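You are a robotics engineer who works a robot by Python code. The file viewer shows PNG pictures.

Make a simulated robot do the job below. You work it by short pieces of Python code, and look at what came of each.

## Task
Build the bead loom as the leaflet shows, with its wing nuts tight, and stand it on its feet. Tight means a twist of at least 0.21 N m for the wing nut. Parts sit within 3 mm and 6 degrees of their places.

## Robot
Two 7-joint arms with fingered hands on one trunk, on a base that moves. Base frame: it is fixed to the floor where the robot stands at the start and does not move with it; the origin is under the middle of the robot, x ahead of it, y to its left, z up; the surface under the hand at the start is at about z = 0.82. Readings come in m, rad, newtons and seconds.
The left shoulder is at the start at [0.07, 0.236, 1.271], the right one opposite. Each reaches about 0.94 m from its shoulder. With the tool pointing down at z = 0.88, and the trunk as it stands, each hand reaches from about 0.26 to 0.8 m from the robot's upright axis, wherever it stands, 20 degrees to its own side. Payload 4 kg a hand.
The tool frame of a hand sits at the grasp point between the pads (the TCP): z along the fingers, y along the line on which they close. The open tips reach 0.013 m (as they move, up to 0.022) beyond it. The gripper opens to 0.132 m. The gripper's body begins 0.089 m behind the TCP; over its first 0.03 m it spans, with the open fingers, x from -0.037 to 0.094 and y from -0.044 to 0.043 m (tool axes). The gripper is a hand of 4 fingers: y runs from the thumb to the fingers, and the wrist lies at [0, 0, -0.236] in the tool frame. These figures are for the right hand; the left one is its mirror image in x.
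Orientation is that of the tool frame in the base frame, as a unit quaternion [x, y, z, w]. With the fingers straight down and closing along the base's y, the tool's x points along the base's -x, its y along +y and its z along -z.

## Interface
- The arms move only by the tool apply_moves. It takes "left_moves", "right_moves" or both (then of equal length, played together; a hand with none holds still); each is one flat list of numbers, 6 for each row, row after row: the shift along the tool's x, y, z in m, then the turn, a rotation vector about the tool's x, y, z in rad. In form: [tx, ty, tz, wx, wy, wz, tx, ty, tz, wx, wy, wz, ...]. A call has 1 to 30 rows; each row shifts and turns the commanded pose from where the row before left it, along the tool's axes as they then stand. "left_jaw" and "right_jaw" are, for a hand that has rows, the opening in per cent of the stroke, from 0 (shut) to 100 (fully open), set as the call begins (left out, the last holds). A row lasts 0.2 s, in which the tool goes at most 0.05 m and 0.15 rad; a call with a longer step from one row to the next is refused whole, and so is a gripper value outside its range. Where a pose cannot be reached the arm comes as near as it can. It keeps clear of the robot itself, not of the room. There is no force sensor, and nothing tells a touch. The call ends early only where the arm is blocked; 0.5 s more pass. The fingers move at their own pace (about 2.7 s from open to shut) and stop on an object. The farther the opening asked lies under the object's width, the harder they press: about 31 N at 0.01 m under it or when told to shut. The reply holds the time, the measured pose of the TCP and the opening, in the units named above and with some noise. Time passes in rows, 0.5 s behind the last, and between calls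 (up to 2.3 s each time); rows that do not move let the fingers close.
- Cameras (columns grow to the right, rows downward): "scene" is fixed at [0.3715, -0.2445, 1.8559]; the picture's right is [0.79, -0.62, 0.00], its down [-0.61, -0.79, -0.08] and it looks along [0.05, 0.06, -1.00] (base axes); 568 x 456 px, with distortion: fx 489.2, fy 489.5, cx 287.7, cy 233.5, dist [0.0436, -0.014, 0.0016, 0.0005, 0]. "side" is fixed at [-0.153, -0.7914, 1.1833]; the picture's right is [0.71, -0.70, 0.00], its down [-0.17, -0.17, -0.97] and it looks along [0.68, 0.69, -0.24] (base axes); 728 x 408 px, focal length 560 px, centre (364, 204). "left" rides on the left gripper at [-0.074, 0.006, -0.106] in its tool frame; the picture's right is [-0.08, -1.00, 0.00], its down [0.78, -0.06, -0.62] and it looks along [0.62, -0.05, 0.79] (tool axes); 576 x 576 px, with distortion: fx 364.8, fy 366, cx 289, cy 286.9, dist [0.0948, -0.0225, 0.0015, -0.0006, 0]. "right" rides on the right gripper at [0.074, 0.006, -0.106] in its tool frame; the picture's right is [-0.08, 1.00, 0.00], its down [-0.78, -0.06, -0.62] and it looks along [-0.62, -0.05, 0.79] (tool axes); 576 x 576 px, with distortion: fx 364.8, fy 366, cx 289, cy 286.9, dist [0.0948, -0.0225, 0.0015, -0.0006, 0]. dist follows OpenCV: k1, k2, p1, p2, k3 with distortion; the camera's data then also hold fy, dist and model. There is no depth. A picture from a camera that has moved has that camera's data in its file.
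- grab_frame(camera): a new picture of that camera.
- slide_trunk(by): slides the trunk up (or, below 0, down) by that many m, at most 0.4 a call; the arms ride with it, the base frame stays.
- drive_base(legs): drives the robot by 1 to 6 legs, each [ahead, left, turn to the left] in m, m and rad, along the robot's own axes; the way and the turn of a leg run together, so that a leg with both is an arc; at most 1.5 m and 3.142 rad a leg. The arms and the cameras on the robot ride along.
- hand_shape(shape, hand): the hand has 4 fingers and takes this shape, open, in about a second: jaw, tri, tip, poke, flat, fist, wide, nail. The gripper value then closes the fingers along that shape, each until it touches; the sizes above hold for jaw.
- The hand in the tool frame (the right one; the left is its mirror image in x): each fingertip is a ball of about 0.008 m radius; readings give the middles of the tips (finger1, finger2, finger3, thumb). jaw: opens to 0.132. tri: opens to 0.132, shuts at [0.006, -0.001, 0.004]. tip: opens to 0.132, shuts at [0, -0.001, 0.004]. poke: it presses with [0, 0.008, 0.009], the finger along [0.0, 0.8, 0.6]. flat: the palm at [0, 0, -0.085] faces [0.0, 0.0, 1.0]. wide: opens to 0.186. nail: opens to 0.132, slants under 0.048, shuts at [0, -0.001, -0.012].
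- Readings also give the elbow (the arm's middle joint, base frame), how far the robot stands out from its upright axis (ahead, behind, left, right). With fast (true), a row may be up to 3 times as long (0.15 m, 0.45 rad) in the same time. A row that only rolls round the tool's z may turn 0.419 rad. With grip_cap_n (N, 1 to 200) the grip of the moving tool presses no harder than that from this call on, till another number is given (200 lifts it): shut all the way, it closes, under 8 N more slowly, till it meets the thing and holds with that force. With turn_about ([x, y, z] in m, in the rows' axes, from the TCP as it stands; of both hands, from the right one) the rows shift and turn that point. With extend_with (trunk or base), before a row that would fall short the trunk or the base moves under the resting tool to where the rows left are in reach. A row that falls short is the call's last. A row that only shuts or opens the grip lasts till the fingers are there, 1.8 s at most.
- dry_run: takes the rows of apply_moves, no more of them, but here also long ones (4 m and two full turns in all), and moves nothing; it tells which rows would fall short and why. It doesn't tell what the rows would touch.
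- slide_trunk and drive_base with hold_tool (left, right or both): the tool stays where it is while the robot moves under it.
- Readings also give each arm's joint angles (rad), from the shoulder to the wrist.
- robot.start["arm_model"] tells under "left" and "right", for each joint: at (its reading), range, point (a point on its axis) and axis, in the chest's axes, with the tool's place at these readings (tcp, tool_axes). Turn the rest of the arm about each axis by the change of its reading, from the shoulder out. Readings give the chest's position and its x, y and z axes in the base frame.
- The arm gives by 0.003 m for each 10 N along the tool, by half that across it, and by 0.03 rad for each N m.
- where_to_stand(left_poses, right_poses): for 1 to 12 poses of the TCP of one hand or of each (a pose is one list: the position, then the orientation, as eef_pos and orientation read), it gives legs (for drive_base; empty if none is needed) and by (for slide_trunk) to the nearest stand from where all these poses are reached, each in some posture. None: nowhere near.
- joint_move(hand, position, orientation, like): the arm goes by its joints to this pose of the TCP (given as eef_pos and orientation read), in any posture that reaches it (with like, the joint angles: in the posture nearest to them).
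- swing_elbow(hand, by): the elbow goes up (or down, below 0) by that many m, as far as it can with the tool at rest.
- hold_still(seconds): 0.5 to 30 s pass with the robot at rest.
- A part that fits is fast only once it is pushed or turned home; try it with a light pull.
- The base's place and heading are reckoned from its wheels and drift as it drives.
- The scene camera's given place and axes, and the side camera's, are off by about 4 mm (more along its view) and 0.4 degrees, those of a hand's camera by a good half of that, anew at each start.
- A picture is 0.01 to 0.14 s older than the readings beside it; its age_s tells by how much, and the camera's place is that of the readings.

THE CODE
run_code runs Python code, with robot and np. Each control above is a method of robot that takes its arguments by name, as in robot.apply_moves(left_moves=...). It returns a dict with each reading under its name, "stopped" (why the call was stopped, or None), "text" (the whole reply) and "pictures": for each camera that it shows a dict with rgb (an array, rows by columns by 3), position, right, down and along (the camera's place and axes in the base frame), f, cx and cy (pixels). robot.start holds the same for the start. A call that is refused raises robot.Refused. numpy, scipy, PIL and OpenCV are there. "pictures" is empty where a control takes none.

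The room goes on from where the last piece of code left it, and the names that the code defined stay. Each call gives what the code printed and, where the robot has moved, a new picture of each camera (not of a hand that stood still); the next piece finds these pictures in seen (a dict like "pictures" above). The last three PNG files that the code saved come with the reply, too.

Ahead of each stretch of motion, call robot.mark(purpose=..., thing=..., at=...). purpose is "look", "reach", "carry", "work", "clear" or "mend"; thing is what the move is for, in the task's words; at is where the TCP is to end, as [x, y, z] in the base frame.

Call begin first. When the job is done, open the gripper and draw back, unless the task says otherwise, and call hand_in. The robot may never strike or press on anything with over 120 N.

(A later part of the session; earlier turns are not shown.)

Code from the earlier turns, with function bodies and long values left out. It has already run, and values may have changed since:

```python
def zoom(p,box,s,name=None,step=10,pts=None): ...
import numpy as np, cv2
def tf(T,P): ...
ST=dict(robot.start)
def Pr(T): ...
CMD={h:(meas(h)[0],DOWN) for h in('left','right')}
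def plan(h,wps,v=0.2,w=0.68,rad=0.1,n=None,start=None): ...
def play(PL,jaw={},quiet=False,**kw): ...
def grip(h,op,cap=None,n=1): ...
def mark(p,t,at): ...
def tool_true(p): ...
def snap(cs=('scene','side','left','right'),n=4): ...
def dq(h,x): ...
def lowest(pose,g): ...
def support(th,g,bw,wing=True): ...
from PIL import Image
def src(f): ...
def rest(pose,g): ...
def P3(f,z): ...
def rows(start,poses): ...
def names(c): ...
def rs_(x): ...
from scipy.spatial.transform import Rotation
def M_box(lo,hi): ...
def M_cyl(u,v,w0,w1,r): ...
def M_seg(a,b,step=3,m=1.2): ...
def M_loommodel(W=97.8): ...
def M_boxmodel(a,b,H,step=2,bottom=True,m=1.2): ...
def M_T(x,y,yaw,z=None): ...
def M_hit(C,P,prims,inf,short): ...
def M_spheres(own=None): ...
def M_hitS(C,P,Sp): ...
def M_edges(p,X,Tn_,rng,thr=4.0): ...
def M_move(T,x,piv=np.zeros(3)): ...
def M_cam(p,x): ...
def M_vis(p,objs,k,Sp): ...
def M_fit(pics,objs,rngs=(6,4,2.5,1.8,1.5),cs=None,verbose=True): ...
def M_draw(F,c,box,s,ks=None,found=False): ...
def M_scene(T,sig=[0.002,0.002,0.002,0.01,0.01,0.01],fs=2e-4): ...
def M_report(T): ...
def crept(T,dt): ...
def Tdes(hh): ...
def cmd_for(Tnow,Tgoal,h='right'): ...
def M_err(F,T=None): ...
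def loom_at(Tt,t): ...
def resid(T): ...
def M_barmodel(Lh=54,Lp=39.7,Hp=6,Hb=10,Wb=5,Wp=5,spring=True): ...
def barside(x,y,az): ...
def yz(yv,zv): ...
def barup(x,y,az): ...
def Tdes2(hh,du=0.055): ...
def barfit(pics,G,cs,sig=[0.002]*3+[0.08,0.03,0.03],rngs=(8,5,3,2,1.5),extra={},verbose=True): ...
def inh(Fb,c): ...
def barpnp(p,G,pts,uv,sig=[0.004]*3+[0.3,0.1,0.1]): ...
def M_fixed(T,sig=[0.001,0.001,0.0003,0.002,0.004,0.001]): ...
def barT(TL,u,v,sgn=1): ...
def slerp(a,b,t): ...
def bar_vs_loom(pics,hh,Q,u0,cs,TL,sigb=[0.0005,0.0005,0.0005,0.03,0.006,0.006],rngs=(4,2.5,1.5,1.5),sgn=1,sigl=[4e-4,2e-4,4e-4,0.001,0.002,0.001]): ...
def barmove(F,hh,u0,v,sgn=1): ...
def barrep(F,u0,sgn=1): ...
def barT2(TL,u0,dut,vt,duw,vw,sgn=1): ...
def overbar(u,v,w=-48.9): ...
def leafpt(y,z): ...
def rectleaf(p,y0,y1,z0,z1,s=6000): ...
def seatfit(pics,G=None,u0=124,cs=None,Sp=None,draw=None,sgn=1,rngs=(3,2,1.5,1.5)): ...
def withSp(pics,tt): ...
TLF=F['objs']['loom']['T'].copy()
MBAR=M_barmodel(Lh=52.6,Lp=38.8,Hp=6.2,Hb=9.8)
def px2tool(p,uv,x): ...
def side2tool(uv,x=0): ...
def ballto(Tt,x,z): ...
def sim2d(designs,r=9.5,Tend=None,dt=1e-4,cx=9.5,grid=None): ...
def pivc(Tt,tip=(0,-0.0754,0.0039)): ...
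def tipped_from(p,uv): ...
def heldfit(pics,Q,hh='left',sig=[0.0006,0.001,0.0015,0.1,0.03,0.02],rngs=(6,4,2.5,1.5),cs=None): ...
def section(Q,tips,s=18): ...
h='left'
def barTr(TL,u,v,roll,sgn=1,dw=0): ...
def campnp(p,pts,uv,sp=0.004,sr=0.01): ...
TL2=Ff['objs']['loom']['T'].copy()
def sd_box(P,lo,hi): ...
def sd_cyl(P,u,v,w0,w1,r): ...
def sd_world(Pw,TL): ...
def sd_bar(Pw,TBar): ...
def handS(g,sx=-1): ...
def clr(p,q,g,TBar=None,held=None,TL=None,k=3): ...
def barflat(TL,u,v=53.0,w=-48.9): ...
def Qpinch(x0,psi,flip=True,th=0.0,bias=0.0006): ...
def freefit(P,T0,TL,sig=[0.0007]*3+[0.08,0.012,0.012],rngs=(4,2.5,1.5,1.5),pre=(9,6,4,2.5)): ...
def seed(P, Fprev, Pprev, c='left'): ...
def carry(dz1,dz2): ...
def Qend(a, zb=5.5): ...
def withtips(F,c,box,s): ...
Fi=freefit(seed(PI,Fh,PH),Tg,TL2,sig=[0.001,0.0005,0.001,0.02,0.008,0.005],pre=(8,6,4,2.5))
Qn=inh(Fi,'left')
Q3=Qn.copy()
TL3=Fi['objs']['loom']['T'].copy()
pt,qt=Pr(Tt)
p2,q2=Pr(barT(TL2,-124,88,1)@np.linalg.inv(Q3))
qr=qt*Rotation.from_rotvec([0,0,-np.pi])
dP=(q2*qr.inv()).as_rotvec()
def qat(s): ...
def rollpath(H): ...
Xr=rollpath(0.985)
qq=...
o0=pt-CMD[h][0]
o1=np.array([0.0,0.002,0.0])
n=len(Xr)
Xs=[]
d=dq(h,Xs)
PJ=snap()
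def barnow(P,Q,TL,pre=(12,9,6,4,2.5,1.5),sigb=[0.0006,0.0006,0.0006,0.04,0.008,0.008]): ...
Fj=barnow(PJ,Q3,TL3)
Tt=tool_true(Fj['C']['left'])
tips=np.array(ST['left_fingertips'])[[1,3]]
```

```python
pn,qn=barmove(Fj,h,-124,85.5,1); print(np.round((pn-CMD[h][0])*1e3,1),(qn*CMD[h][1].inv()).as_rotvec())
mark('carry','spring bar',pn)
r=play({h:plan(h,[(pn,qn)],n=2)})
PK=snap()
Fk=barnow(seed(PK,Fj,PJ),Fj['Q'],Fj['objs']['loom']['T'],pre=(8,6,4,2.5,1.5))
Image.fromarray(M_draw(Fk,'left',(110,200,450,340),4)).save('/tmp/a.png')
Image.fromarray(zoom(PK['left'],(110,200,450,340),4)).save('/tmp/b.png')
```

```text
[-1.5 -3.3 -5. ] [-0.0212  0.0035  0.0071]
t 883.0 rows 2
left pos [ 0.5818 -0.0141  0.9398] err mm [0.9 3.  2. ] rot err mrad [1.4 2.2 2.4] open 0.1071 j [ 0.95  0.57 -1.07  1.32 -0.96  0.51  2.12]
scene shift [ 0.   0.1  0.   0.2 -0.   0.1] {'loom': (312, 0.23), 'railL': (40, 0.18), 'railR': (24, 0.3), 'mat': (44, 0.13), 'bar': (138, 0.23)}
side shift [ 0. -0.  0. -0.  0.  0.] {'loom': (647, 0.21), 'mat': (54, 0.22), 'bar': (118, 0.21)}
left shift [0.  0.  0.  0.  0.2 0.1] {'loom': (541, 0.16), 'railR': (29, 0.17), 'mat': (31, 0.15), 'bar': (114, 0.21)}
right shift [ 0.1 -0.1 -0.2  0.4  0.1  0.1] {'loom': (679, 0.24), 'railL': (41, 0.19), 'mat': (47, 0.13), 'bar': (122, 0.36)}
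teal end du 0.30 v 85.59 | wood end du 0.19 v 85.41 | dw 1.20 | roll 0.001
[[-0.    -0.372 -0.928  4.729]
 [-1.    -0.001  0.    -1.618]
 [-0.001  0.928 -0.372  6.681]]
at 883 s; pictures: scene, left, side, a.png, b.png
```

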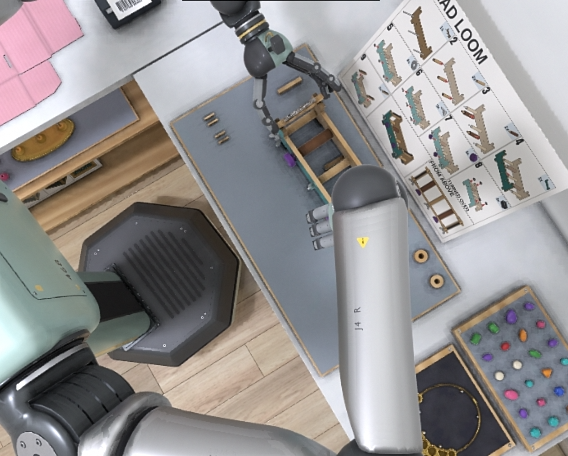

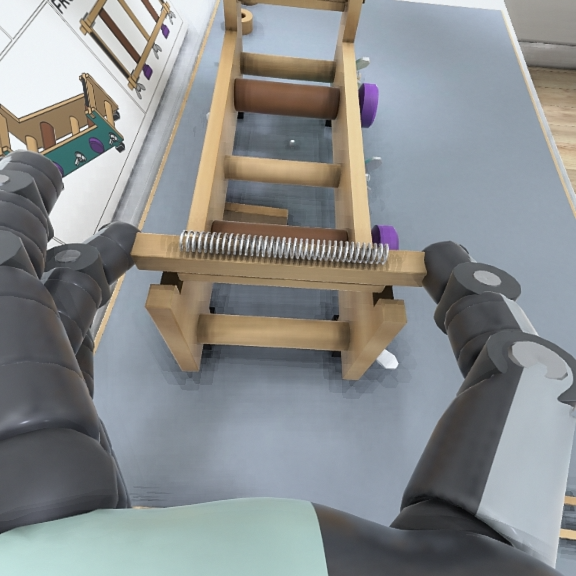

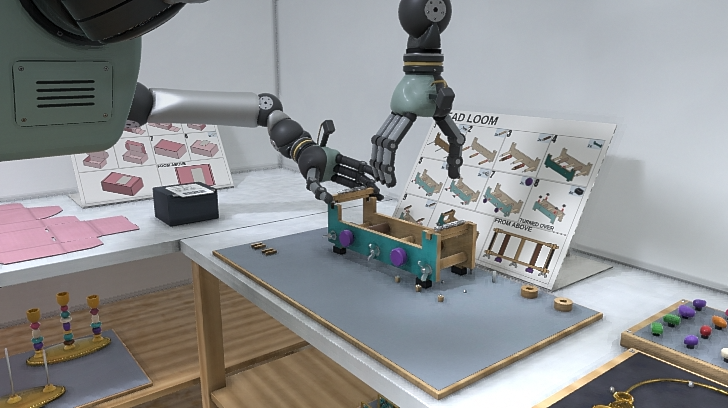

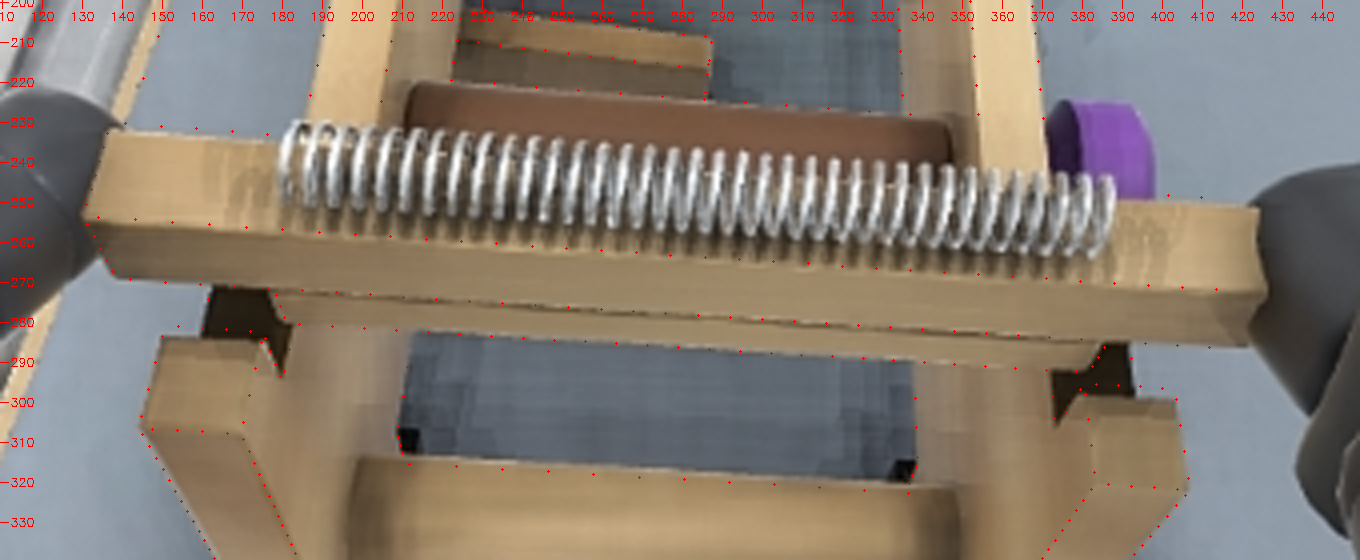

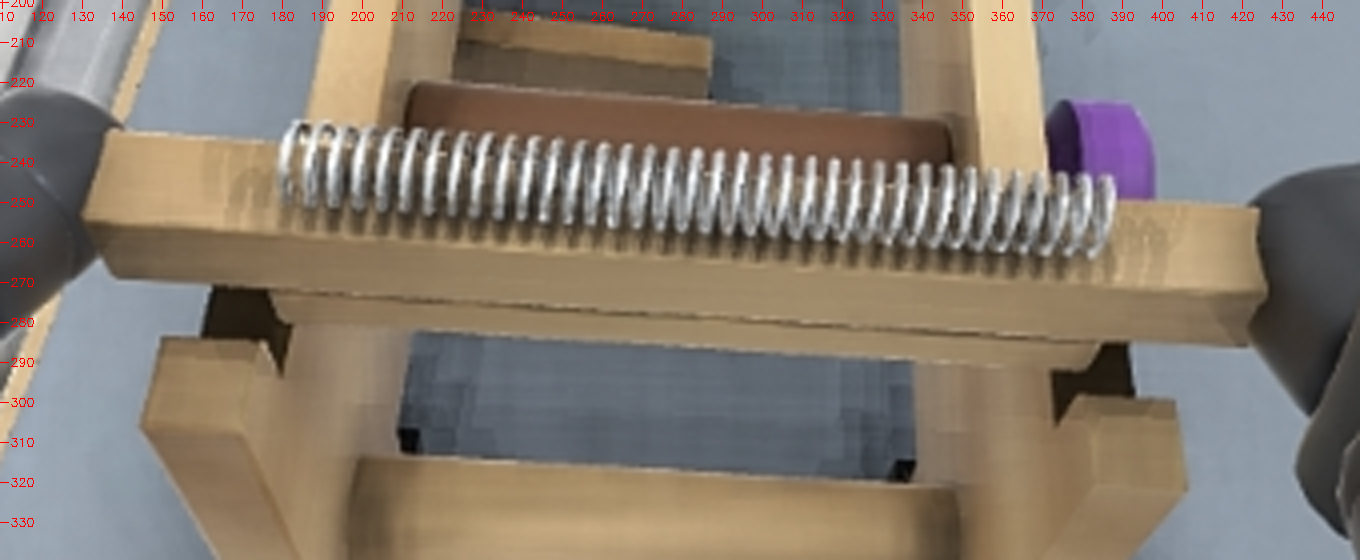

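```python
TLk=Fk['objs']['loom']['T']
pn=CMD[h][0]+TLk[:3,:3]@np.array([-0.0002,-0.0098,-0.0007]); qn=CMD[h][1]
mark('carry','spring bar',pn)
r=play({h:plan(h,[(pn,qn)],n=3)})
PL_=snap()
Fl=barnow(seed(PL_,Fk,PK),Fk['Q'],TLk,pre=(8,6,4,2.5,1.5))
Image.fromarray(M_draw(Fl,'left',(110,200,450,340),4)).save('/tmp/a.png')
Image.fromarray(zoom(PL_['side'],(315,175,395,225),14)).save('/tmp/b.png')
```

```text
t 883.9 rows 3
left pos [ 0.5816 -0.0137  0.9287] err mm [-0.1  3.2  0.7] rot err mrad [1.8 2.6 0.4] open 0.1071 j [ 0.95  0.56 -1.08  1.29 -0.96  0.52  2.1 ]
scene shift [-0.   0.1  0.   0.2  0.1  0.1] {'loom': (304, 0.21), 'railL': (40, 0.21), 'railR': (24, 0.27), 'mat': (44, 0.17), 'bar': (122, 0.38)}
side shift [ 0.  -0.  -0.  -0.1  0.1  0. ] {'loom': (623, 0.21), 'mat': (53, 0.2), 'bar': (80, 0.28)}
left shift [-0.2 -0.  -0.1 -0.1 -0.   0.5] {'loom': (508, 0.16), 'railR': (28, 0.22), 'mat': (30, 0.26), 'bar': (99, 0.22)}
right shift [ 0.  -0.2 -0.1  0.4  0.   0.5] {'loom': (659, 0.25), 'railL': (41, 0.18), 'mat': (44, 0.16), 'bar': (94, 0.29)}
teal end du -0.34 v 75.40 | wood end du -0.07 v 75.09 | dw -0.19 | roll 0.004
[[-0.    -0.369 -0.929  4.599]
 [-1.    -0.003  0.001 -1.259]
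 [-0.004  0.929 -0.369  6.507]]
at 884 s; pictures: scene, left, side, a.png, b.png
```

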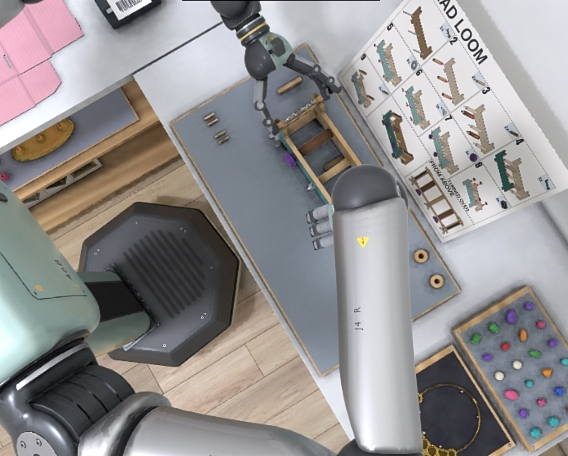

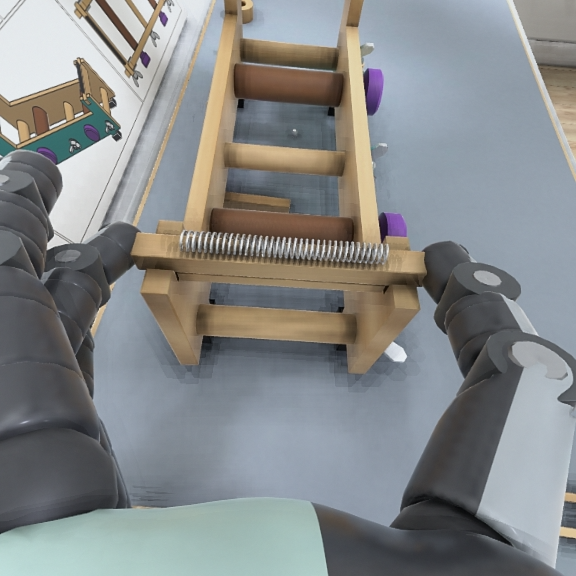

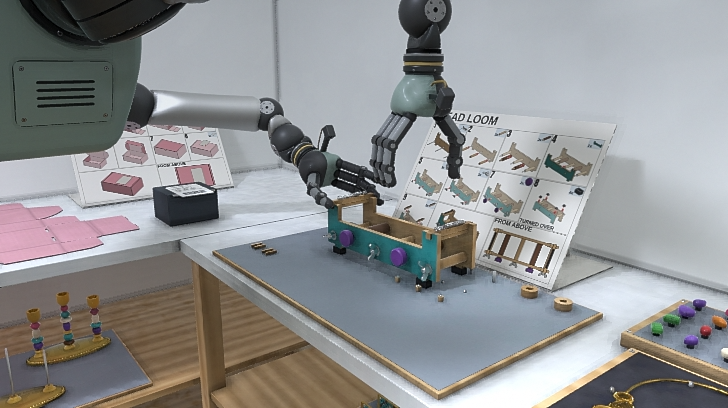

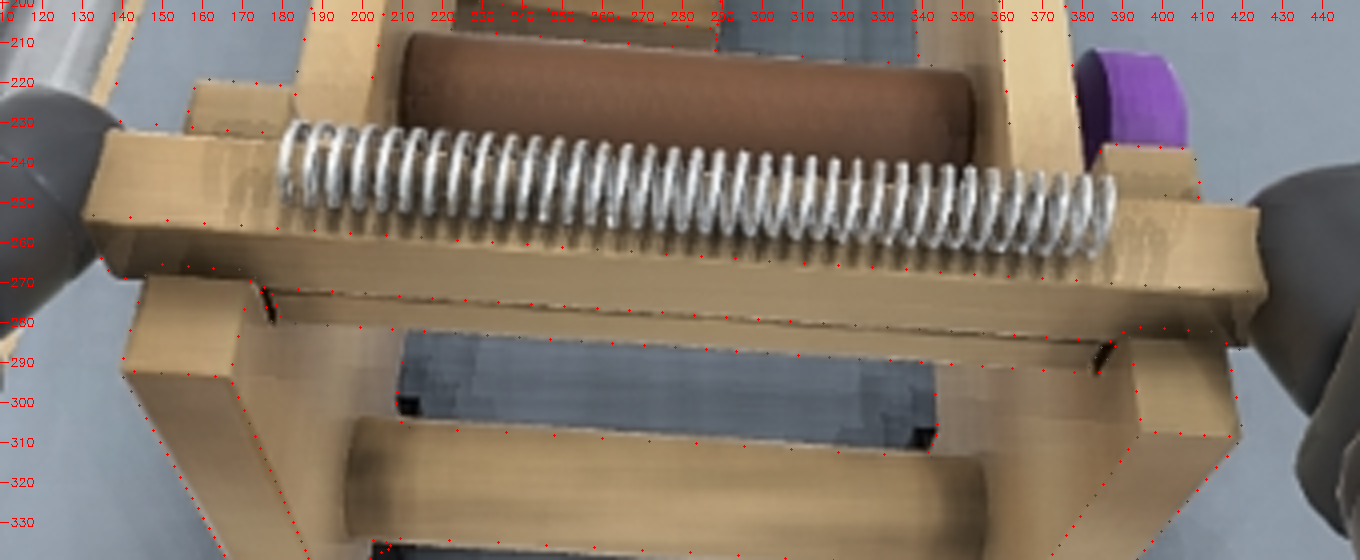

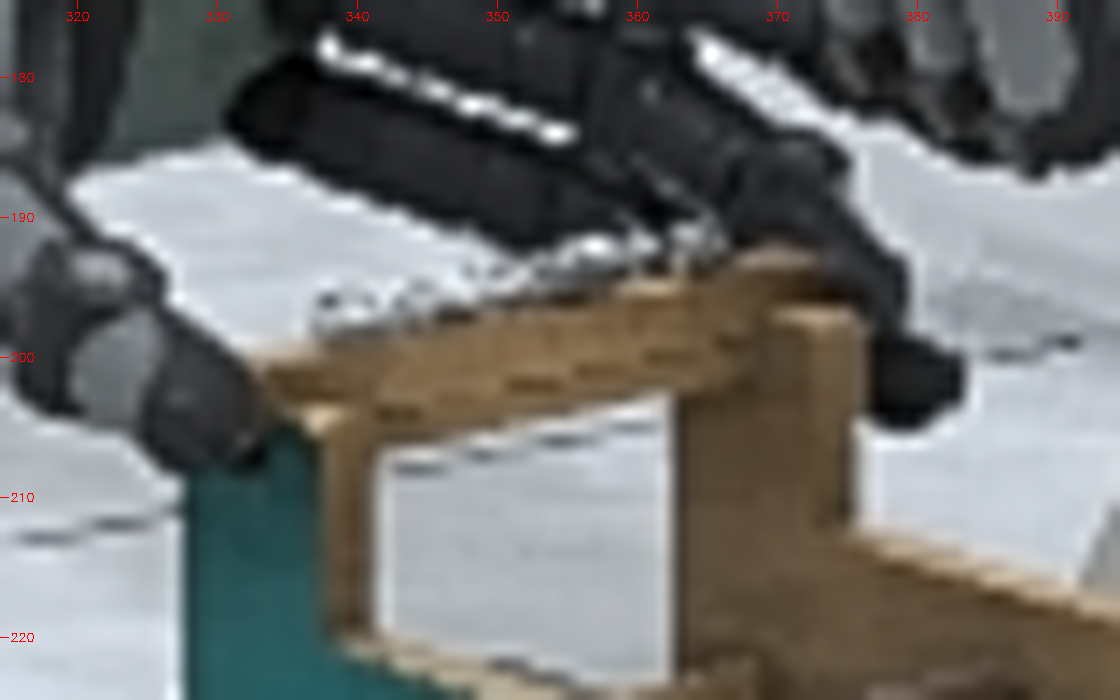

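```python
pn=CMD[h][0]+TLk[:3,:3]@np.array([0.0002,-0.0078,0.0]); qn=CMD[h][1]
mark('carry','spring bar',pn)
r=play({h:plan(h,[(pn,qn)],n=3)})
PM=snap()
Fm=barnow(seed(PM,Fl,PL_),Fl['Q'],Fl['objs']['loom']['T'],pre=(8,6,4,2.5,1.5))
Image.fromarray(M_draw(Fm,'left',(110,200,450,340),4)).save('/tmp/a.png')
Image.fromarray(zoom(PM['side'],(315,175,395,225),14)).save('/tmp/b.png')
Image.fromarray(zoom(PM['right'],(260,370,430,470),7)).save('/tmp/c.png')
```

```text
t 885.0 rows 3
left pos [ 0.5809 -0.0146  0.9215] err mm [-0.8  2.6  1.3] rot err mrad [1.8 2.6 0.4] open 0.1044 j [ 0.94  0.55 -1.09  1.28 -0.96  0.52  2.09]
scene shift [0.  0.1 0.  0.3 0.  0.1] {'loom': (328, 0.18), 'railL': (40, 0.32), 'railR': (24, 0.33), 'mat': (46, 0.25), 'bar': (111, 0.68)}
side shift [-0.  -0.1 -0.   0.1  0.1  0. ] {'loom': (591, 0.19), 'mat': (54, 0.23), 'bar': (81, 0.23)}
left shift [ 0.   0.  -0.1 -0.3  0.1 -0. ] {'loom': (519, 0.18), 'railR': (27, 0.15), 'mat': (28, 0.12), 'bar': (92, 0.18)}
right shift [-0.  -0.1 -0.2  0.3 -0.1  0.1] {'loom': (671, 0.26), 'railL': (24, 0.34), 'mat': (43, 0.11), 'bar': (89, 0.31)}
teal end du -0.13 v 69.19 | wood end du 0.27 v 68.69 | dw 0.40 | roll 0.004
[[ 0.001 -0.369 -0.93   3.807]
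 [-1.    -0.008  0.002 -1.161]
 [-0.008  0.93  -0.369  6.385]]
at 885 s; pictures: scene, left, side, a.png, b.png, c.png
```

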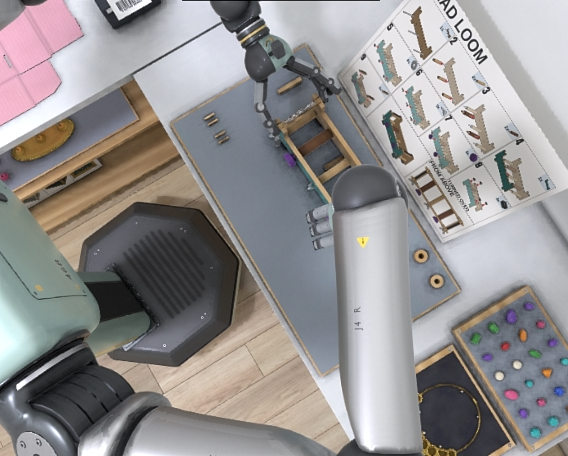

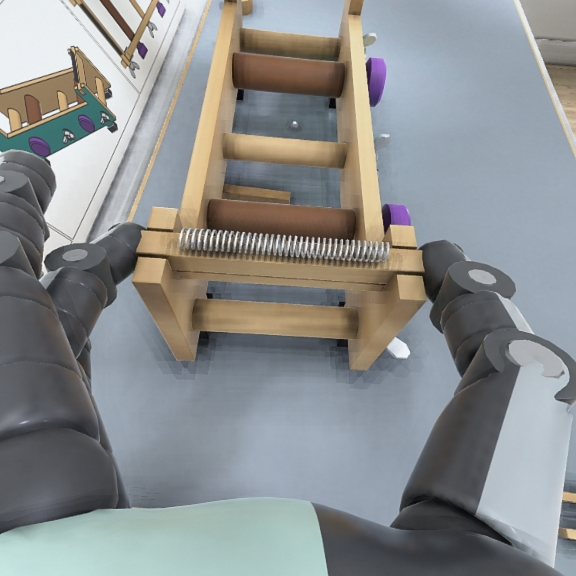

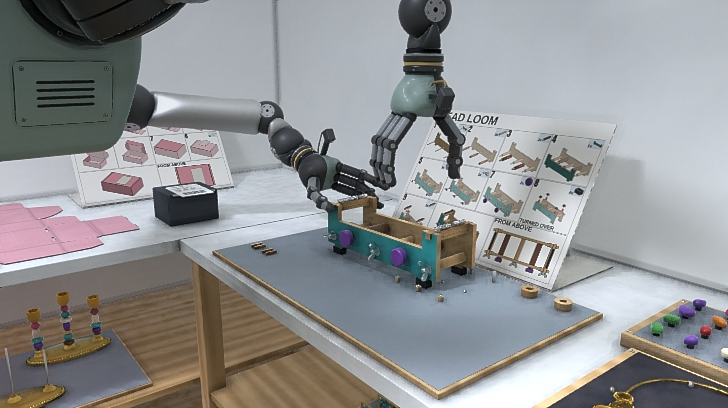

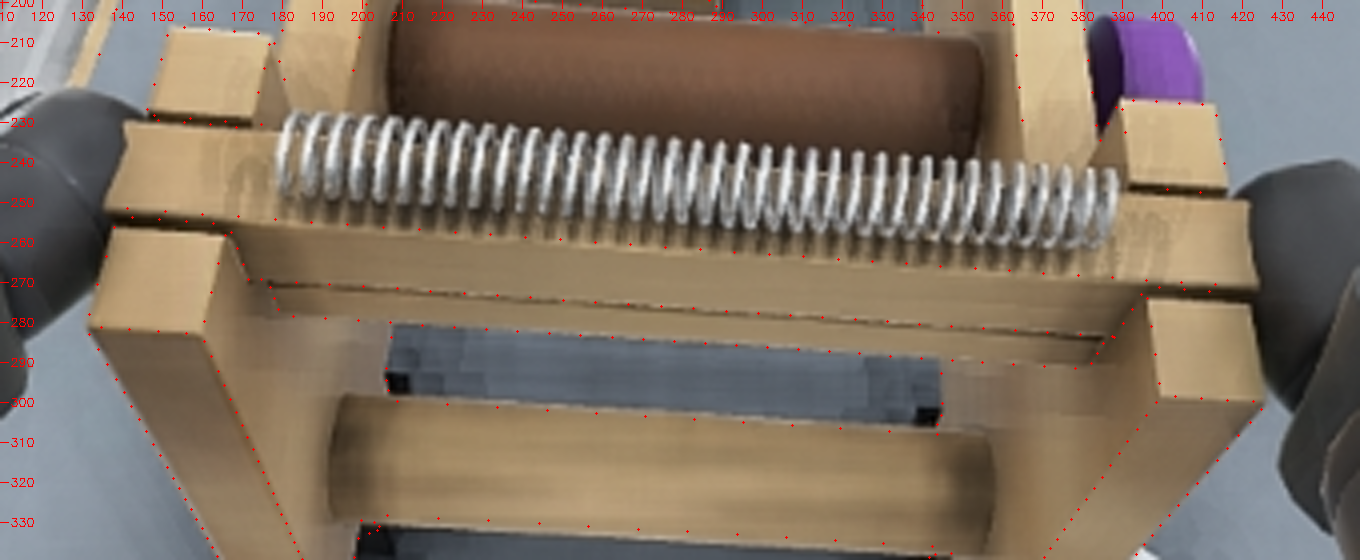

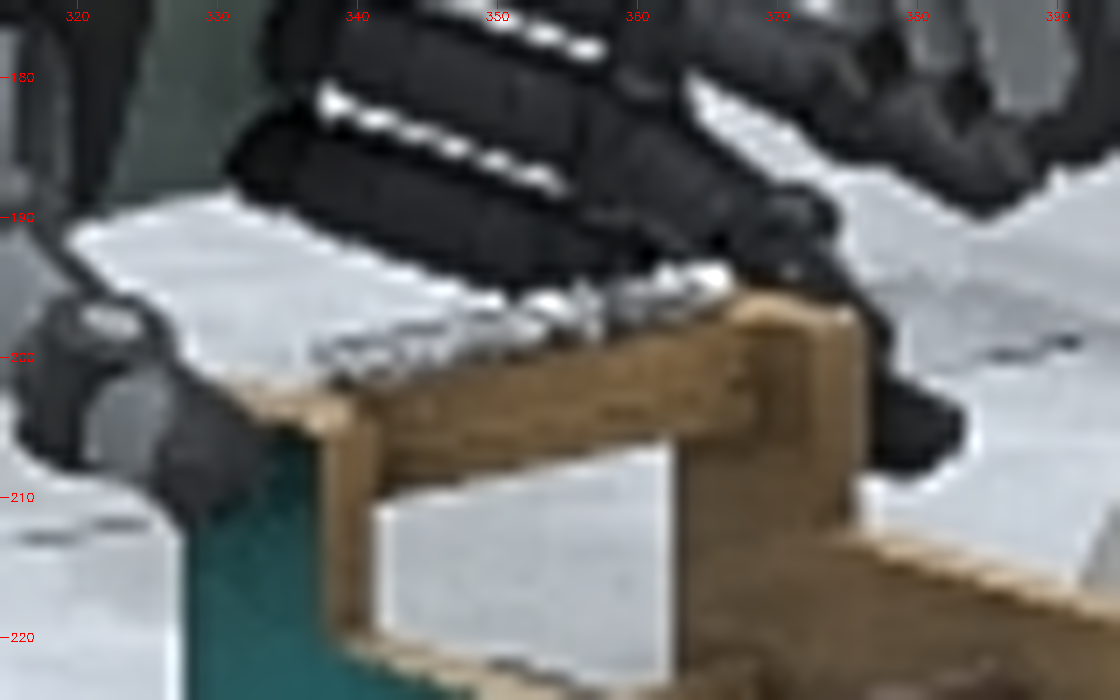

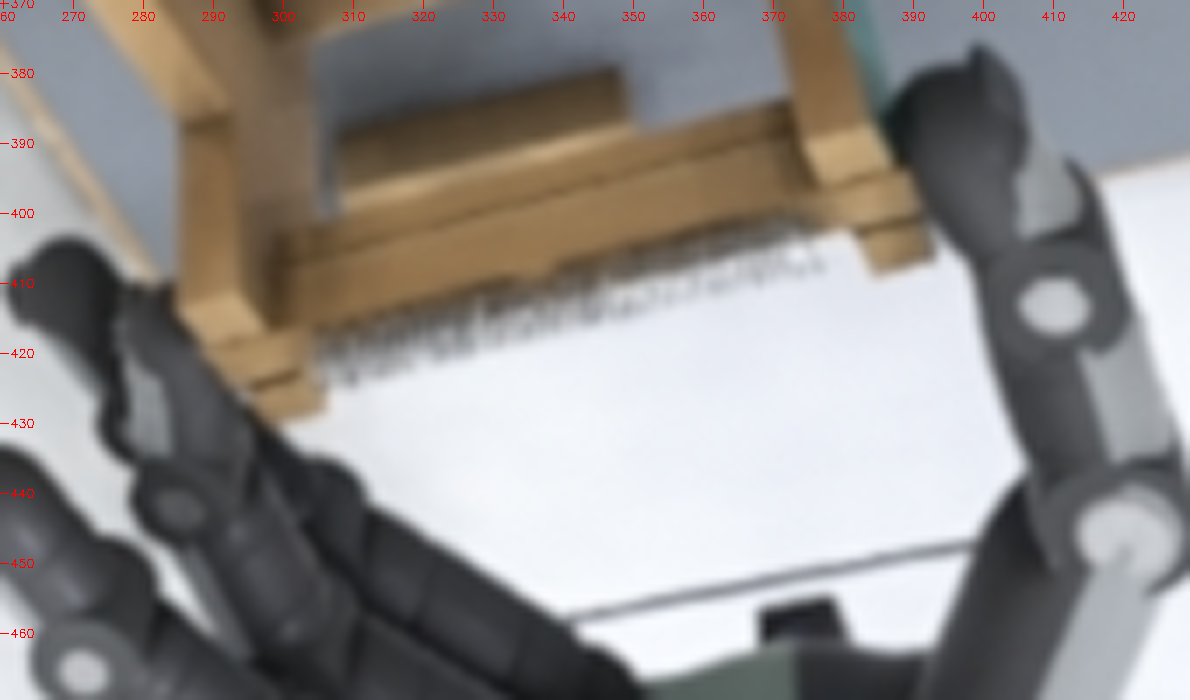

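```python
pn=CMD[h][0]+np.array([0,0,-0.0016]); qn=CMD[h][1]
mark('work','spring bar',pn)
r=play({h:[(pn,qn)]*2})
PN0=snap()
Fn0=barnow(seed(PN0,Fm,PM),Fm['Q'],Fm['objs']['loom']['T'],pre=(6,4,2.5,1.5))
Image.fromarray(zoom(PN0['left'],(110,190,450,320),4)).save('/tmp/a.png')
```

```text
t 886.3 rows 2
left pos [ 0.5813 -0.0145  0.9195] err mm [-0.4  2.7  0.9] rot err mrad [2.6 3.4 1.6] open 0.0942 j [ 0.94  0.55 -1.09  1.27 -0.95  0.52  2.08]
scene shift [-0.  0.  0.  0.  0.  0.] {'loom': (300, 0.23), 'railL': (38, 0.17), 'railR': (23, 0.24), 'mat': (47, 0.17), 'bar': (106, 0.45)}
side shift [-0.  -0.  -0.  -0.   0.1  0. ] {'loom': (586, 0.19), 'mat': (55, 0.29), 'bar': (64, 0.96)}
left shift [-0.   0.  -0.1 -0.2 -0.1  0.1] {'loom': (487, 0.19), 'railR': (27, 0.15), 'mat': (23, 0.16), 'bar': (85, 0.17)}
right shift [ 0.  -0.   0.   0.   0.2  0. ] {'loom': (656, 0.27), 'railL': (6, 0.58), 'mat': (44, 0.21), 'bar': (40, 0.71)}
teal end du 0.64 v 67.37 | wood end du 1.35 v 66.93 | dw -0.38 | roll 0.017
[[ 0.003 -0.358 -0.934  3.418]
 [-1.    -0.012  0.001 -1.161]
 [-0.011  0.934 -0.358  6.686]]
at 886 s; pictures: scene, left, side, a.png
```

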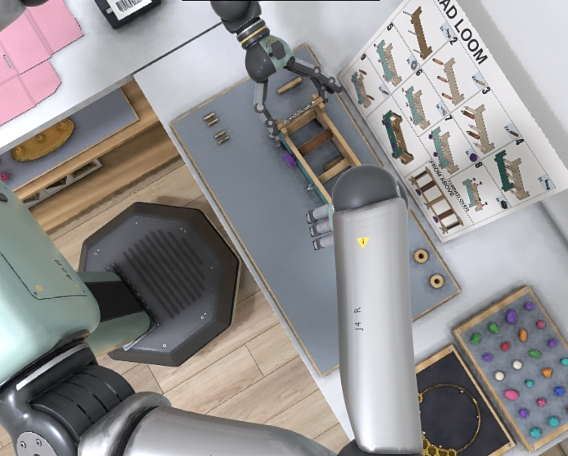

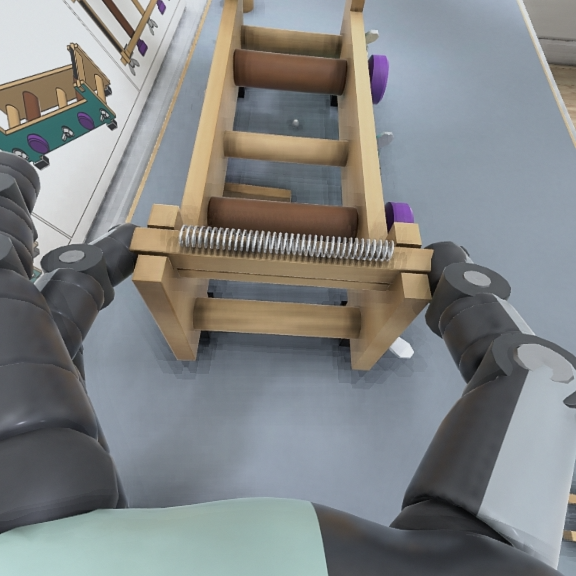

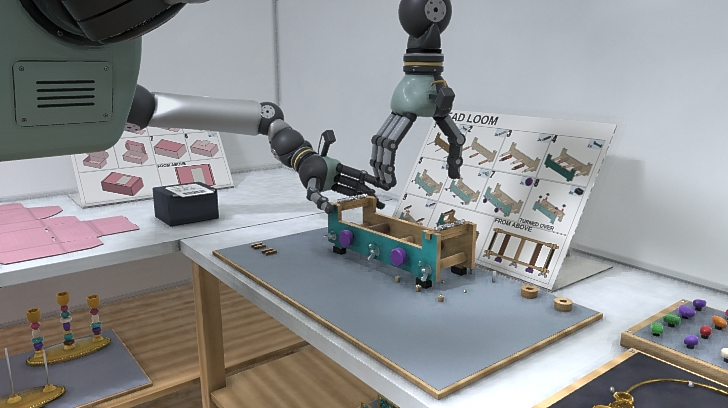

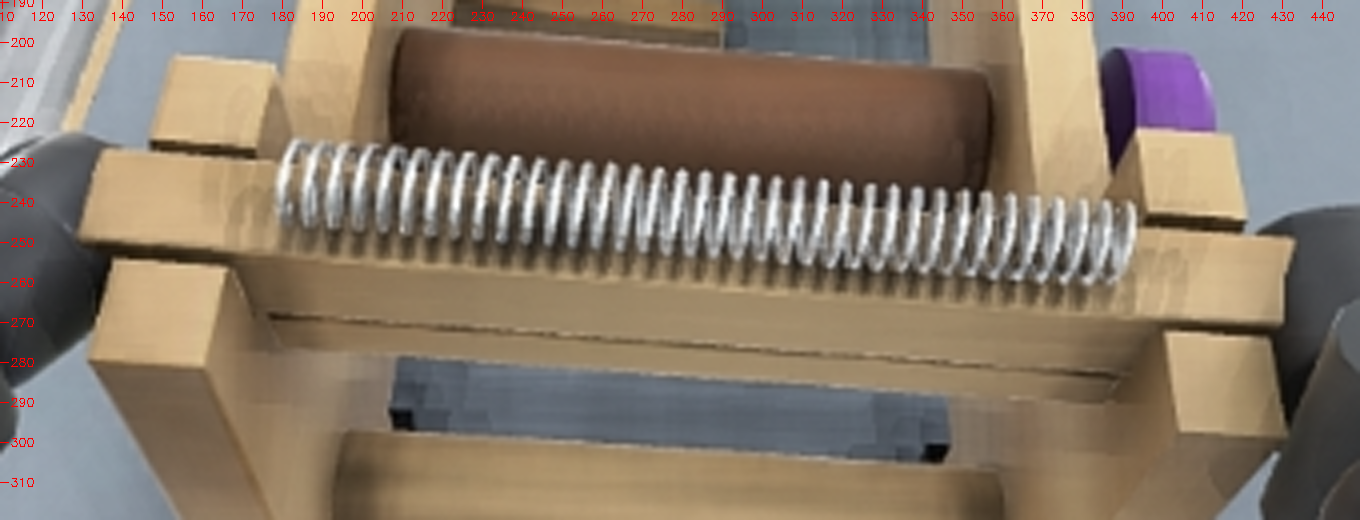

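```python
mark('clear','spring bar',CMD[h][0])
grip(h,0.130,20)
PO_=snap(n=6)
TLm=Fm['objs']['loom']['T']
ob=M_fixed(TLm,sig=[5e-4,3e-4,5e-4,0.002,0.002,0.002]); ob['bar']=dict(T=barT(TLm,-124,68.3,1),m=MBAR,nofit=True,small=True); ob['bar2']=dict(T=barT(TLm,124,68.3,1),m=MBAR,nofit=True,small=True)
F1=M_fit(seed(PO_,Fm,PM),ob,rngs=(7,4,2.5,1.5),verbose=False)
TLo=ob['loom']['T'].copy()
ob['bar']=dict(T=barT(TLo,-124,68.3,1),m=MBAR,sig=[0.001,0.001,0.001,0.05,0.015,0.015],small=True)
Fo=M_fit(F1['C'],ob,rngs=(4,3,2,1.5,1.5)); barrep(Fo,-124,1); print(np.round(np.linalg.inv(TLF)@TLo,4))
Image.fromarray(M_draw(Fo,'left',(110,190,450,320),4)).save('/tmp/a.png')
Image.fromarray(zoom(PO_['side'],(315,175,395,225),14)).save('/tmp/b.png')
Image.fromarray(zoom(PO_['right'],(260,370,430,470),7)).save('/tmp/c.png')
```

```text
t 887.2 rows 1
left pos [ 0.5816 -0.0142  0.9198] err mm [-0.1  3.   1.2] rot err mrad [1.4 2.2 2.4] open 0.1285 j [ 0.94  0.55 -1.09  1.27 -0.96  0.52  2.08]
[[-0.0234  0.1021 -0.012 ]
 [-0.0001  0.072   0.0041]
 [ 0.0232  0.1014 -0.0121]
 [-0.0004 -0.0749  0.0025]]
scene shift [-0.   0.1  0.   0.2  0.   0.1] {'loom': (344, 0.22), 'railL': (40, 0.21), 'railR': (23, 0.24), 'mat': (44, 0.18), 'bar': (148, 0.6)}
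side shift [ 0. -0.  0.  0.  0.  0.] {'loom': (546, 0.19), 'mat': (54, 0.14), 'bar': (105, 0.29)}
left shift [-0.1  0.   0.1  0.1 -0.2  0.3] {'loom': (507, 0.18), 'railR': (27, 0.13), 'mat': (32, 0.08), 'bar': (116, 0.24)}
right shift [ 0.   0.  -0.3  0.  -0.3  0.1] {'loom': (653, 0.24), 'railL': (23, 0.31), 'mat': (41, 0.08), 'bar': (127, 0.34)}
teal end du -0.13 v 68.85 | wood end du 0.49 v 68.55 | dw -0.49 | roll 0.008
[[ 1.     -0.0022  0.0046 -0.0003]
 [ 0.0022  1.     -0.004  -0.0002]
 [-0.0046  0.004   1.      0.0018]
 [ 0.      0.      0.      1.    ]]
at 887 s; pictures: scene, left, side, a.png, b.png, c.png
```

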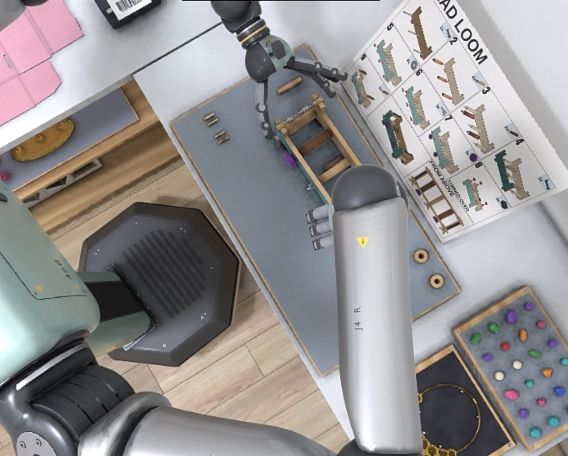

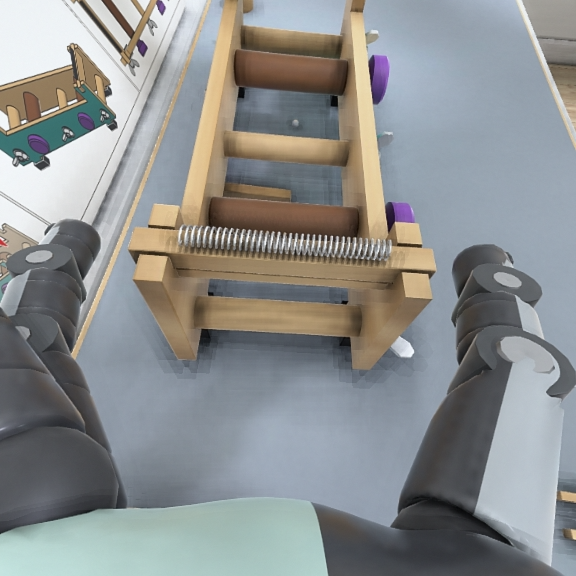

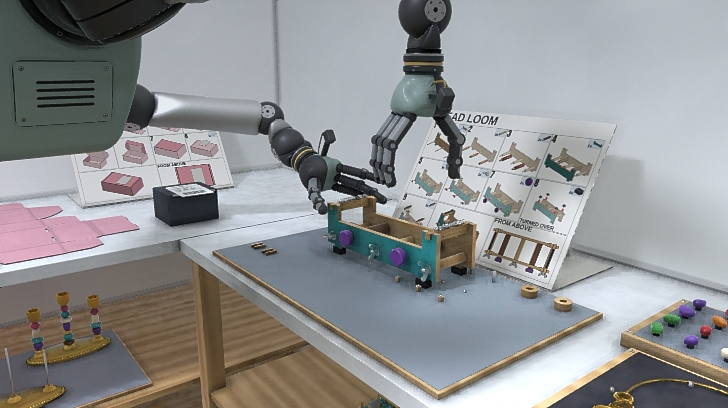

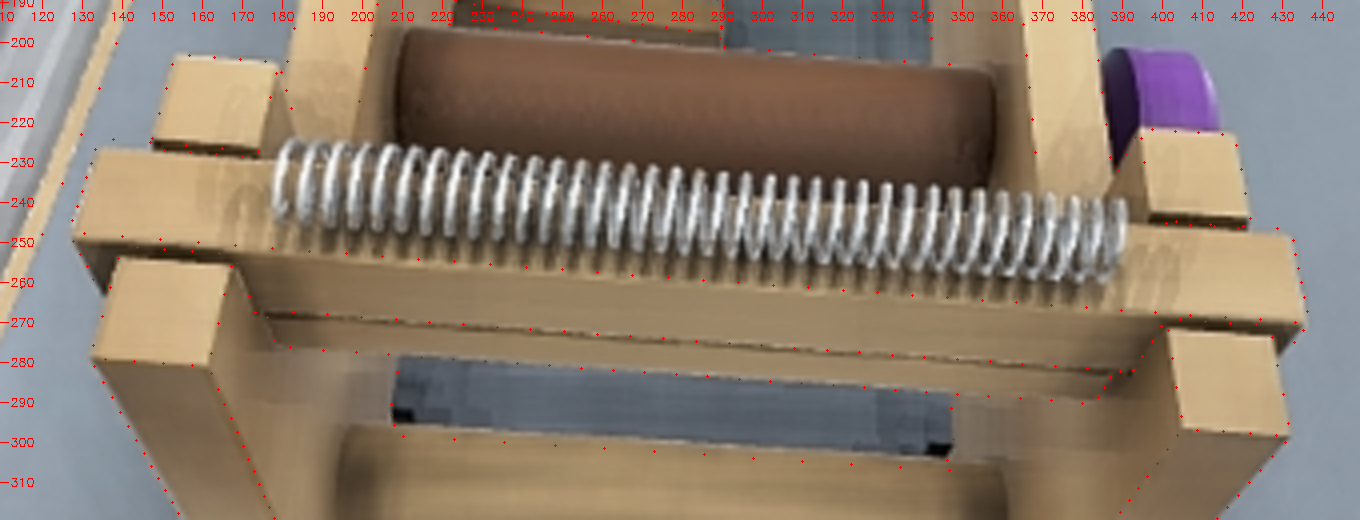

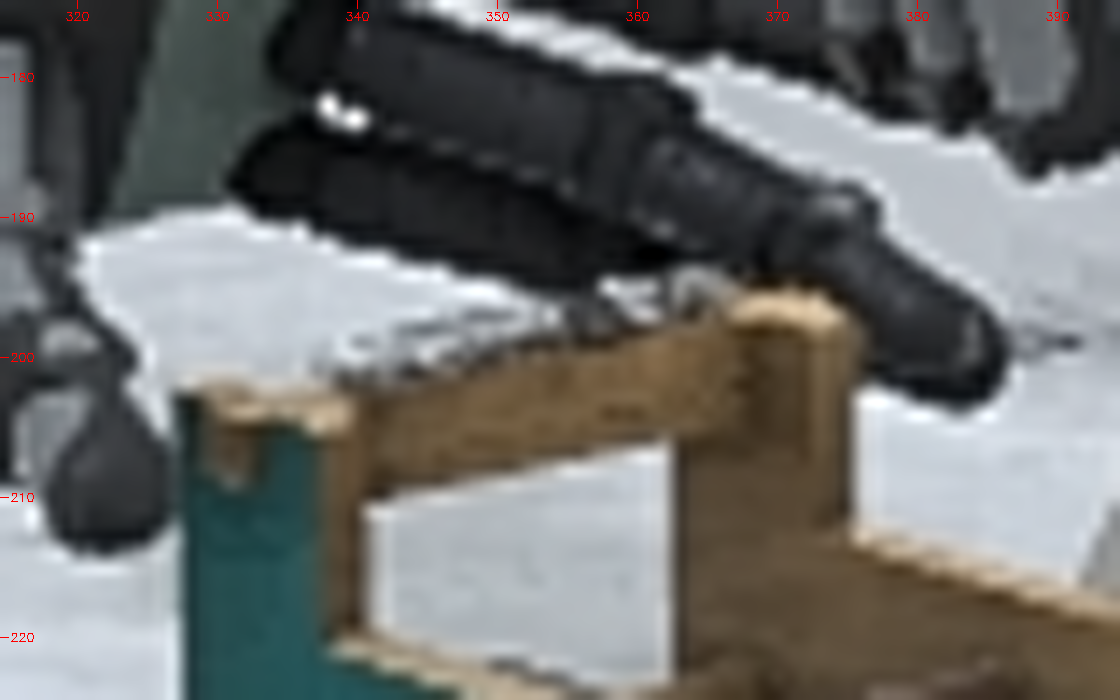

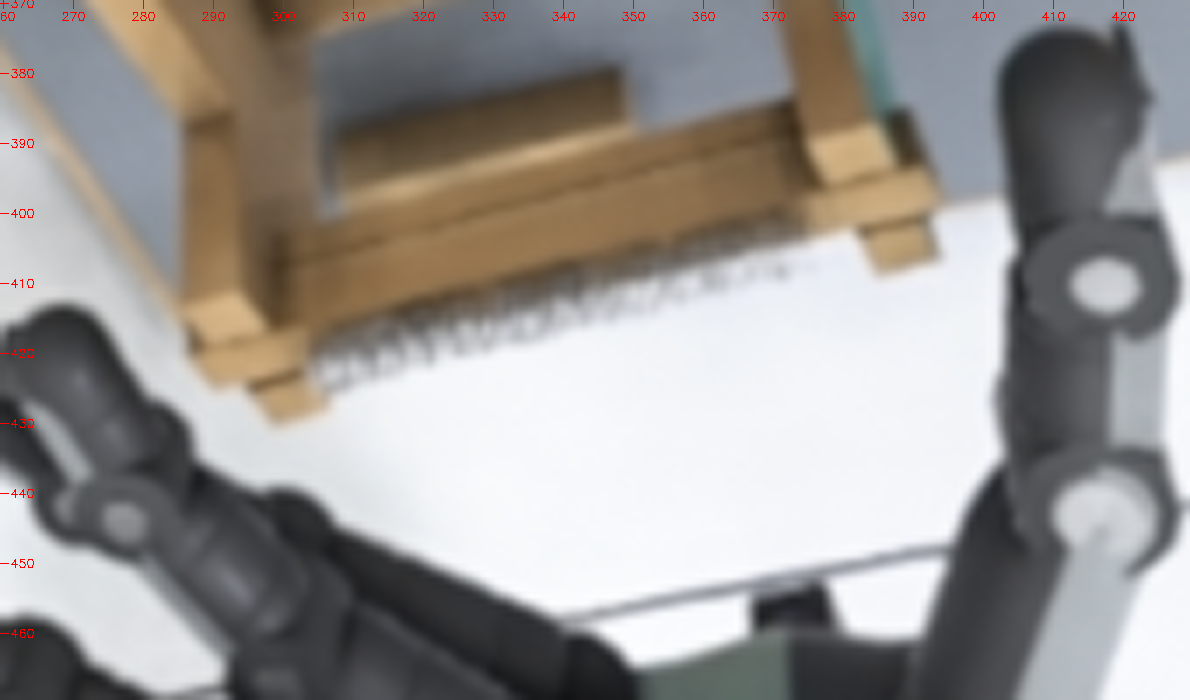

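```python
p0,q0=CMD['left']; z0=q0.apply([0,0,1])
pl_=np.array([0.55,0.11,1.04]); pr0,qr0=CMD['right']; pr_=np.array([0.41,-0.40,1.08])
XL=plan('left',[(p0-z0*0.05+[0,0,0.004],q0),(pl_,q0)],v=0.13,rad=0.04); n=len(XL)
XR=plan('right',[(pr_,qr0)],n=n); print(n,len(XR))
print([clr(p_+[0,0.003,0.001],q_,128,Fo['objs']['bar']['T'],TL=TLo,k=1) for p_,q_ in XL])
dl,dr=dq('left',XL),dq('right',XR); print(dl,dr); assert 'every row' in dl and 'every row' in dr
mark('clear','bead loom',pl_)
r=play({'left':XL,'right':XR},{'left':0.132,'right':0.132})
PZ=snap(n=8)
Image.fromarray(zoom(PZ['scene'],(240,60,480,300),5)).save('/tmp/a.png')
Image.fromarray(zoom(PZ['side'],(310,180,500,310),7)).save('/tmp/b.png')
```

```text
8 8
[[(12.9, 'thumb-bar')], [(25.2, 'thumb-tealpost')], [(43.9, 'finger-woodpost')], [(64.1, 'finger-woodpost')], [(86.4, 'finger-woodpost')], [(108.5, 'finger-woodpost')], [(132.0, 'finger-woodpost')], [(149.9, 'finger-woodpost')]]
every row is in reach every row is in reach
t 889.7 rows 8
left pos [0.549  0.1134 1.0409] err mm [-1.   3.4  0.9] rot err mrad [1.4 2.2 2.4] open 0.1314 j [ 1.    0.9  -0.93  1.58 -1.09  0.68  2.23]
right pos [ 0.4102 -0.3991  1.0785] err mm [ 0.2  0.9 -1.5] rot err mrad [2.3 3.9 2.2] open 0.1319 j [ 2.72  1.15 -2.56  2.12 -1.47  0.4  -0.38]
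at 890 s; pictures: scene, right, left, side, a.png, b.png
```

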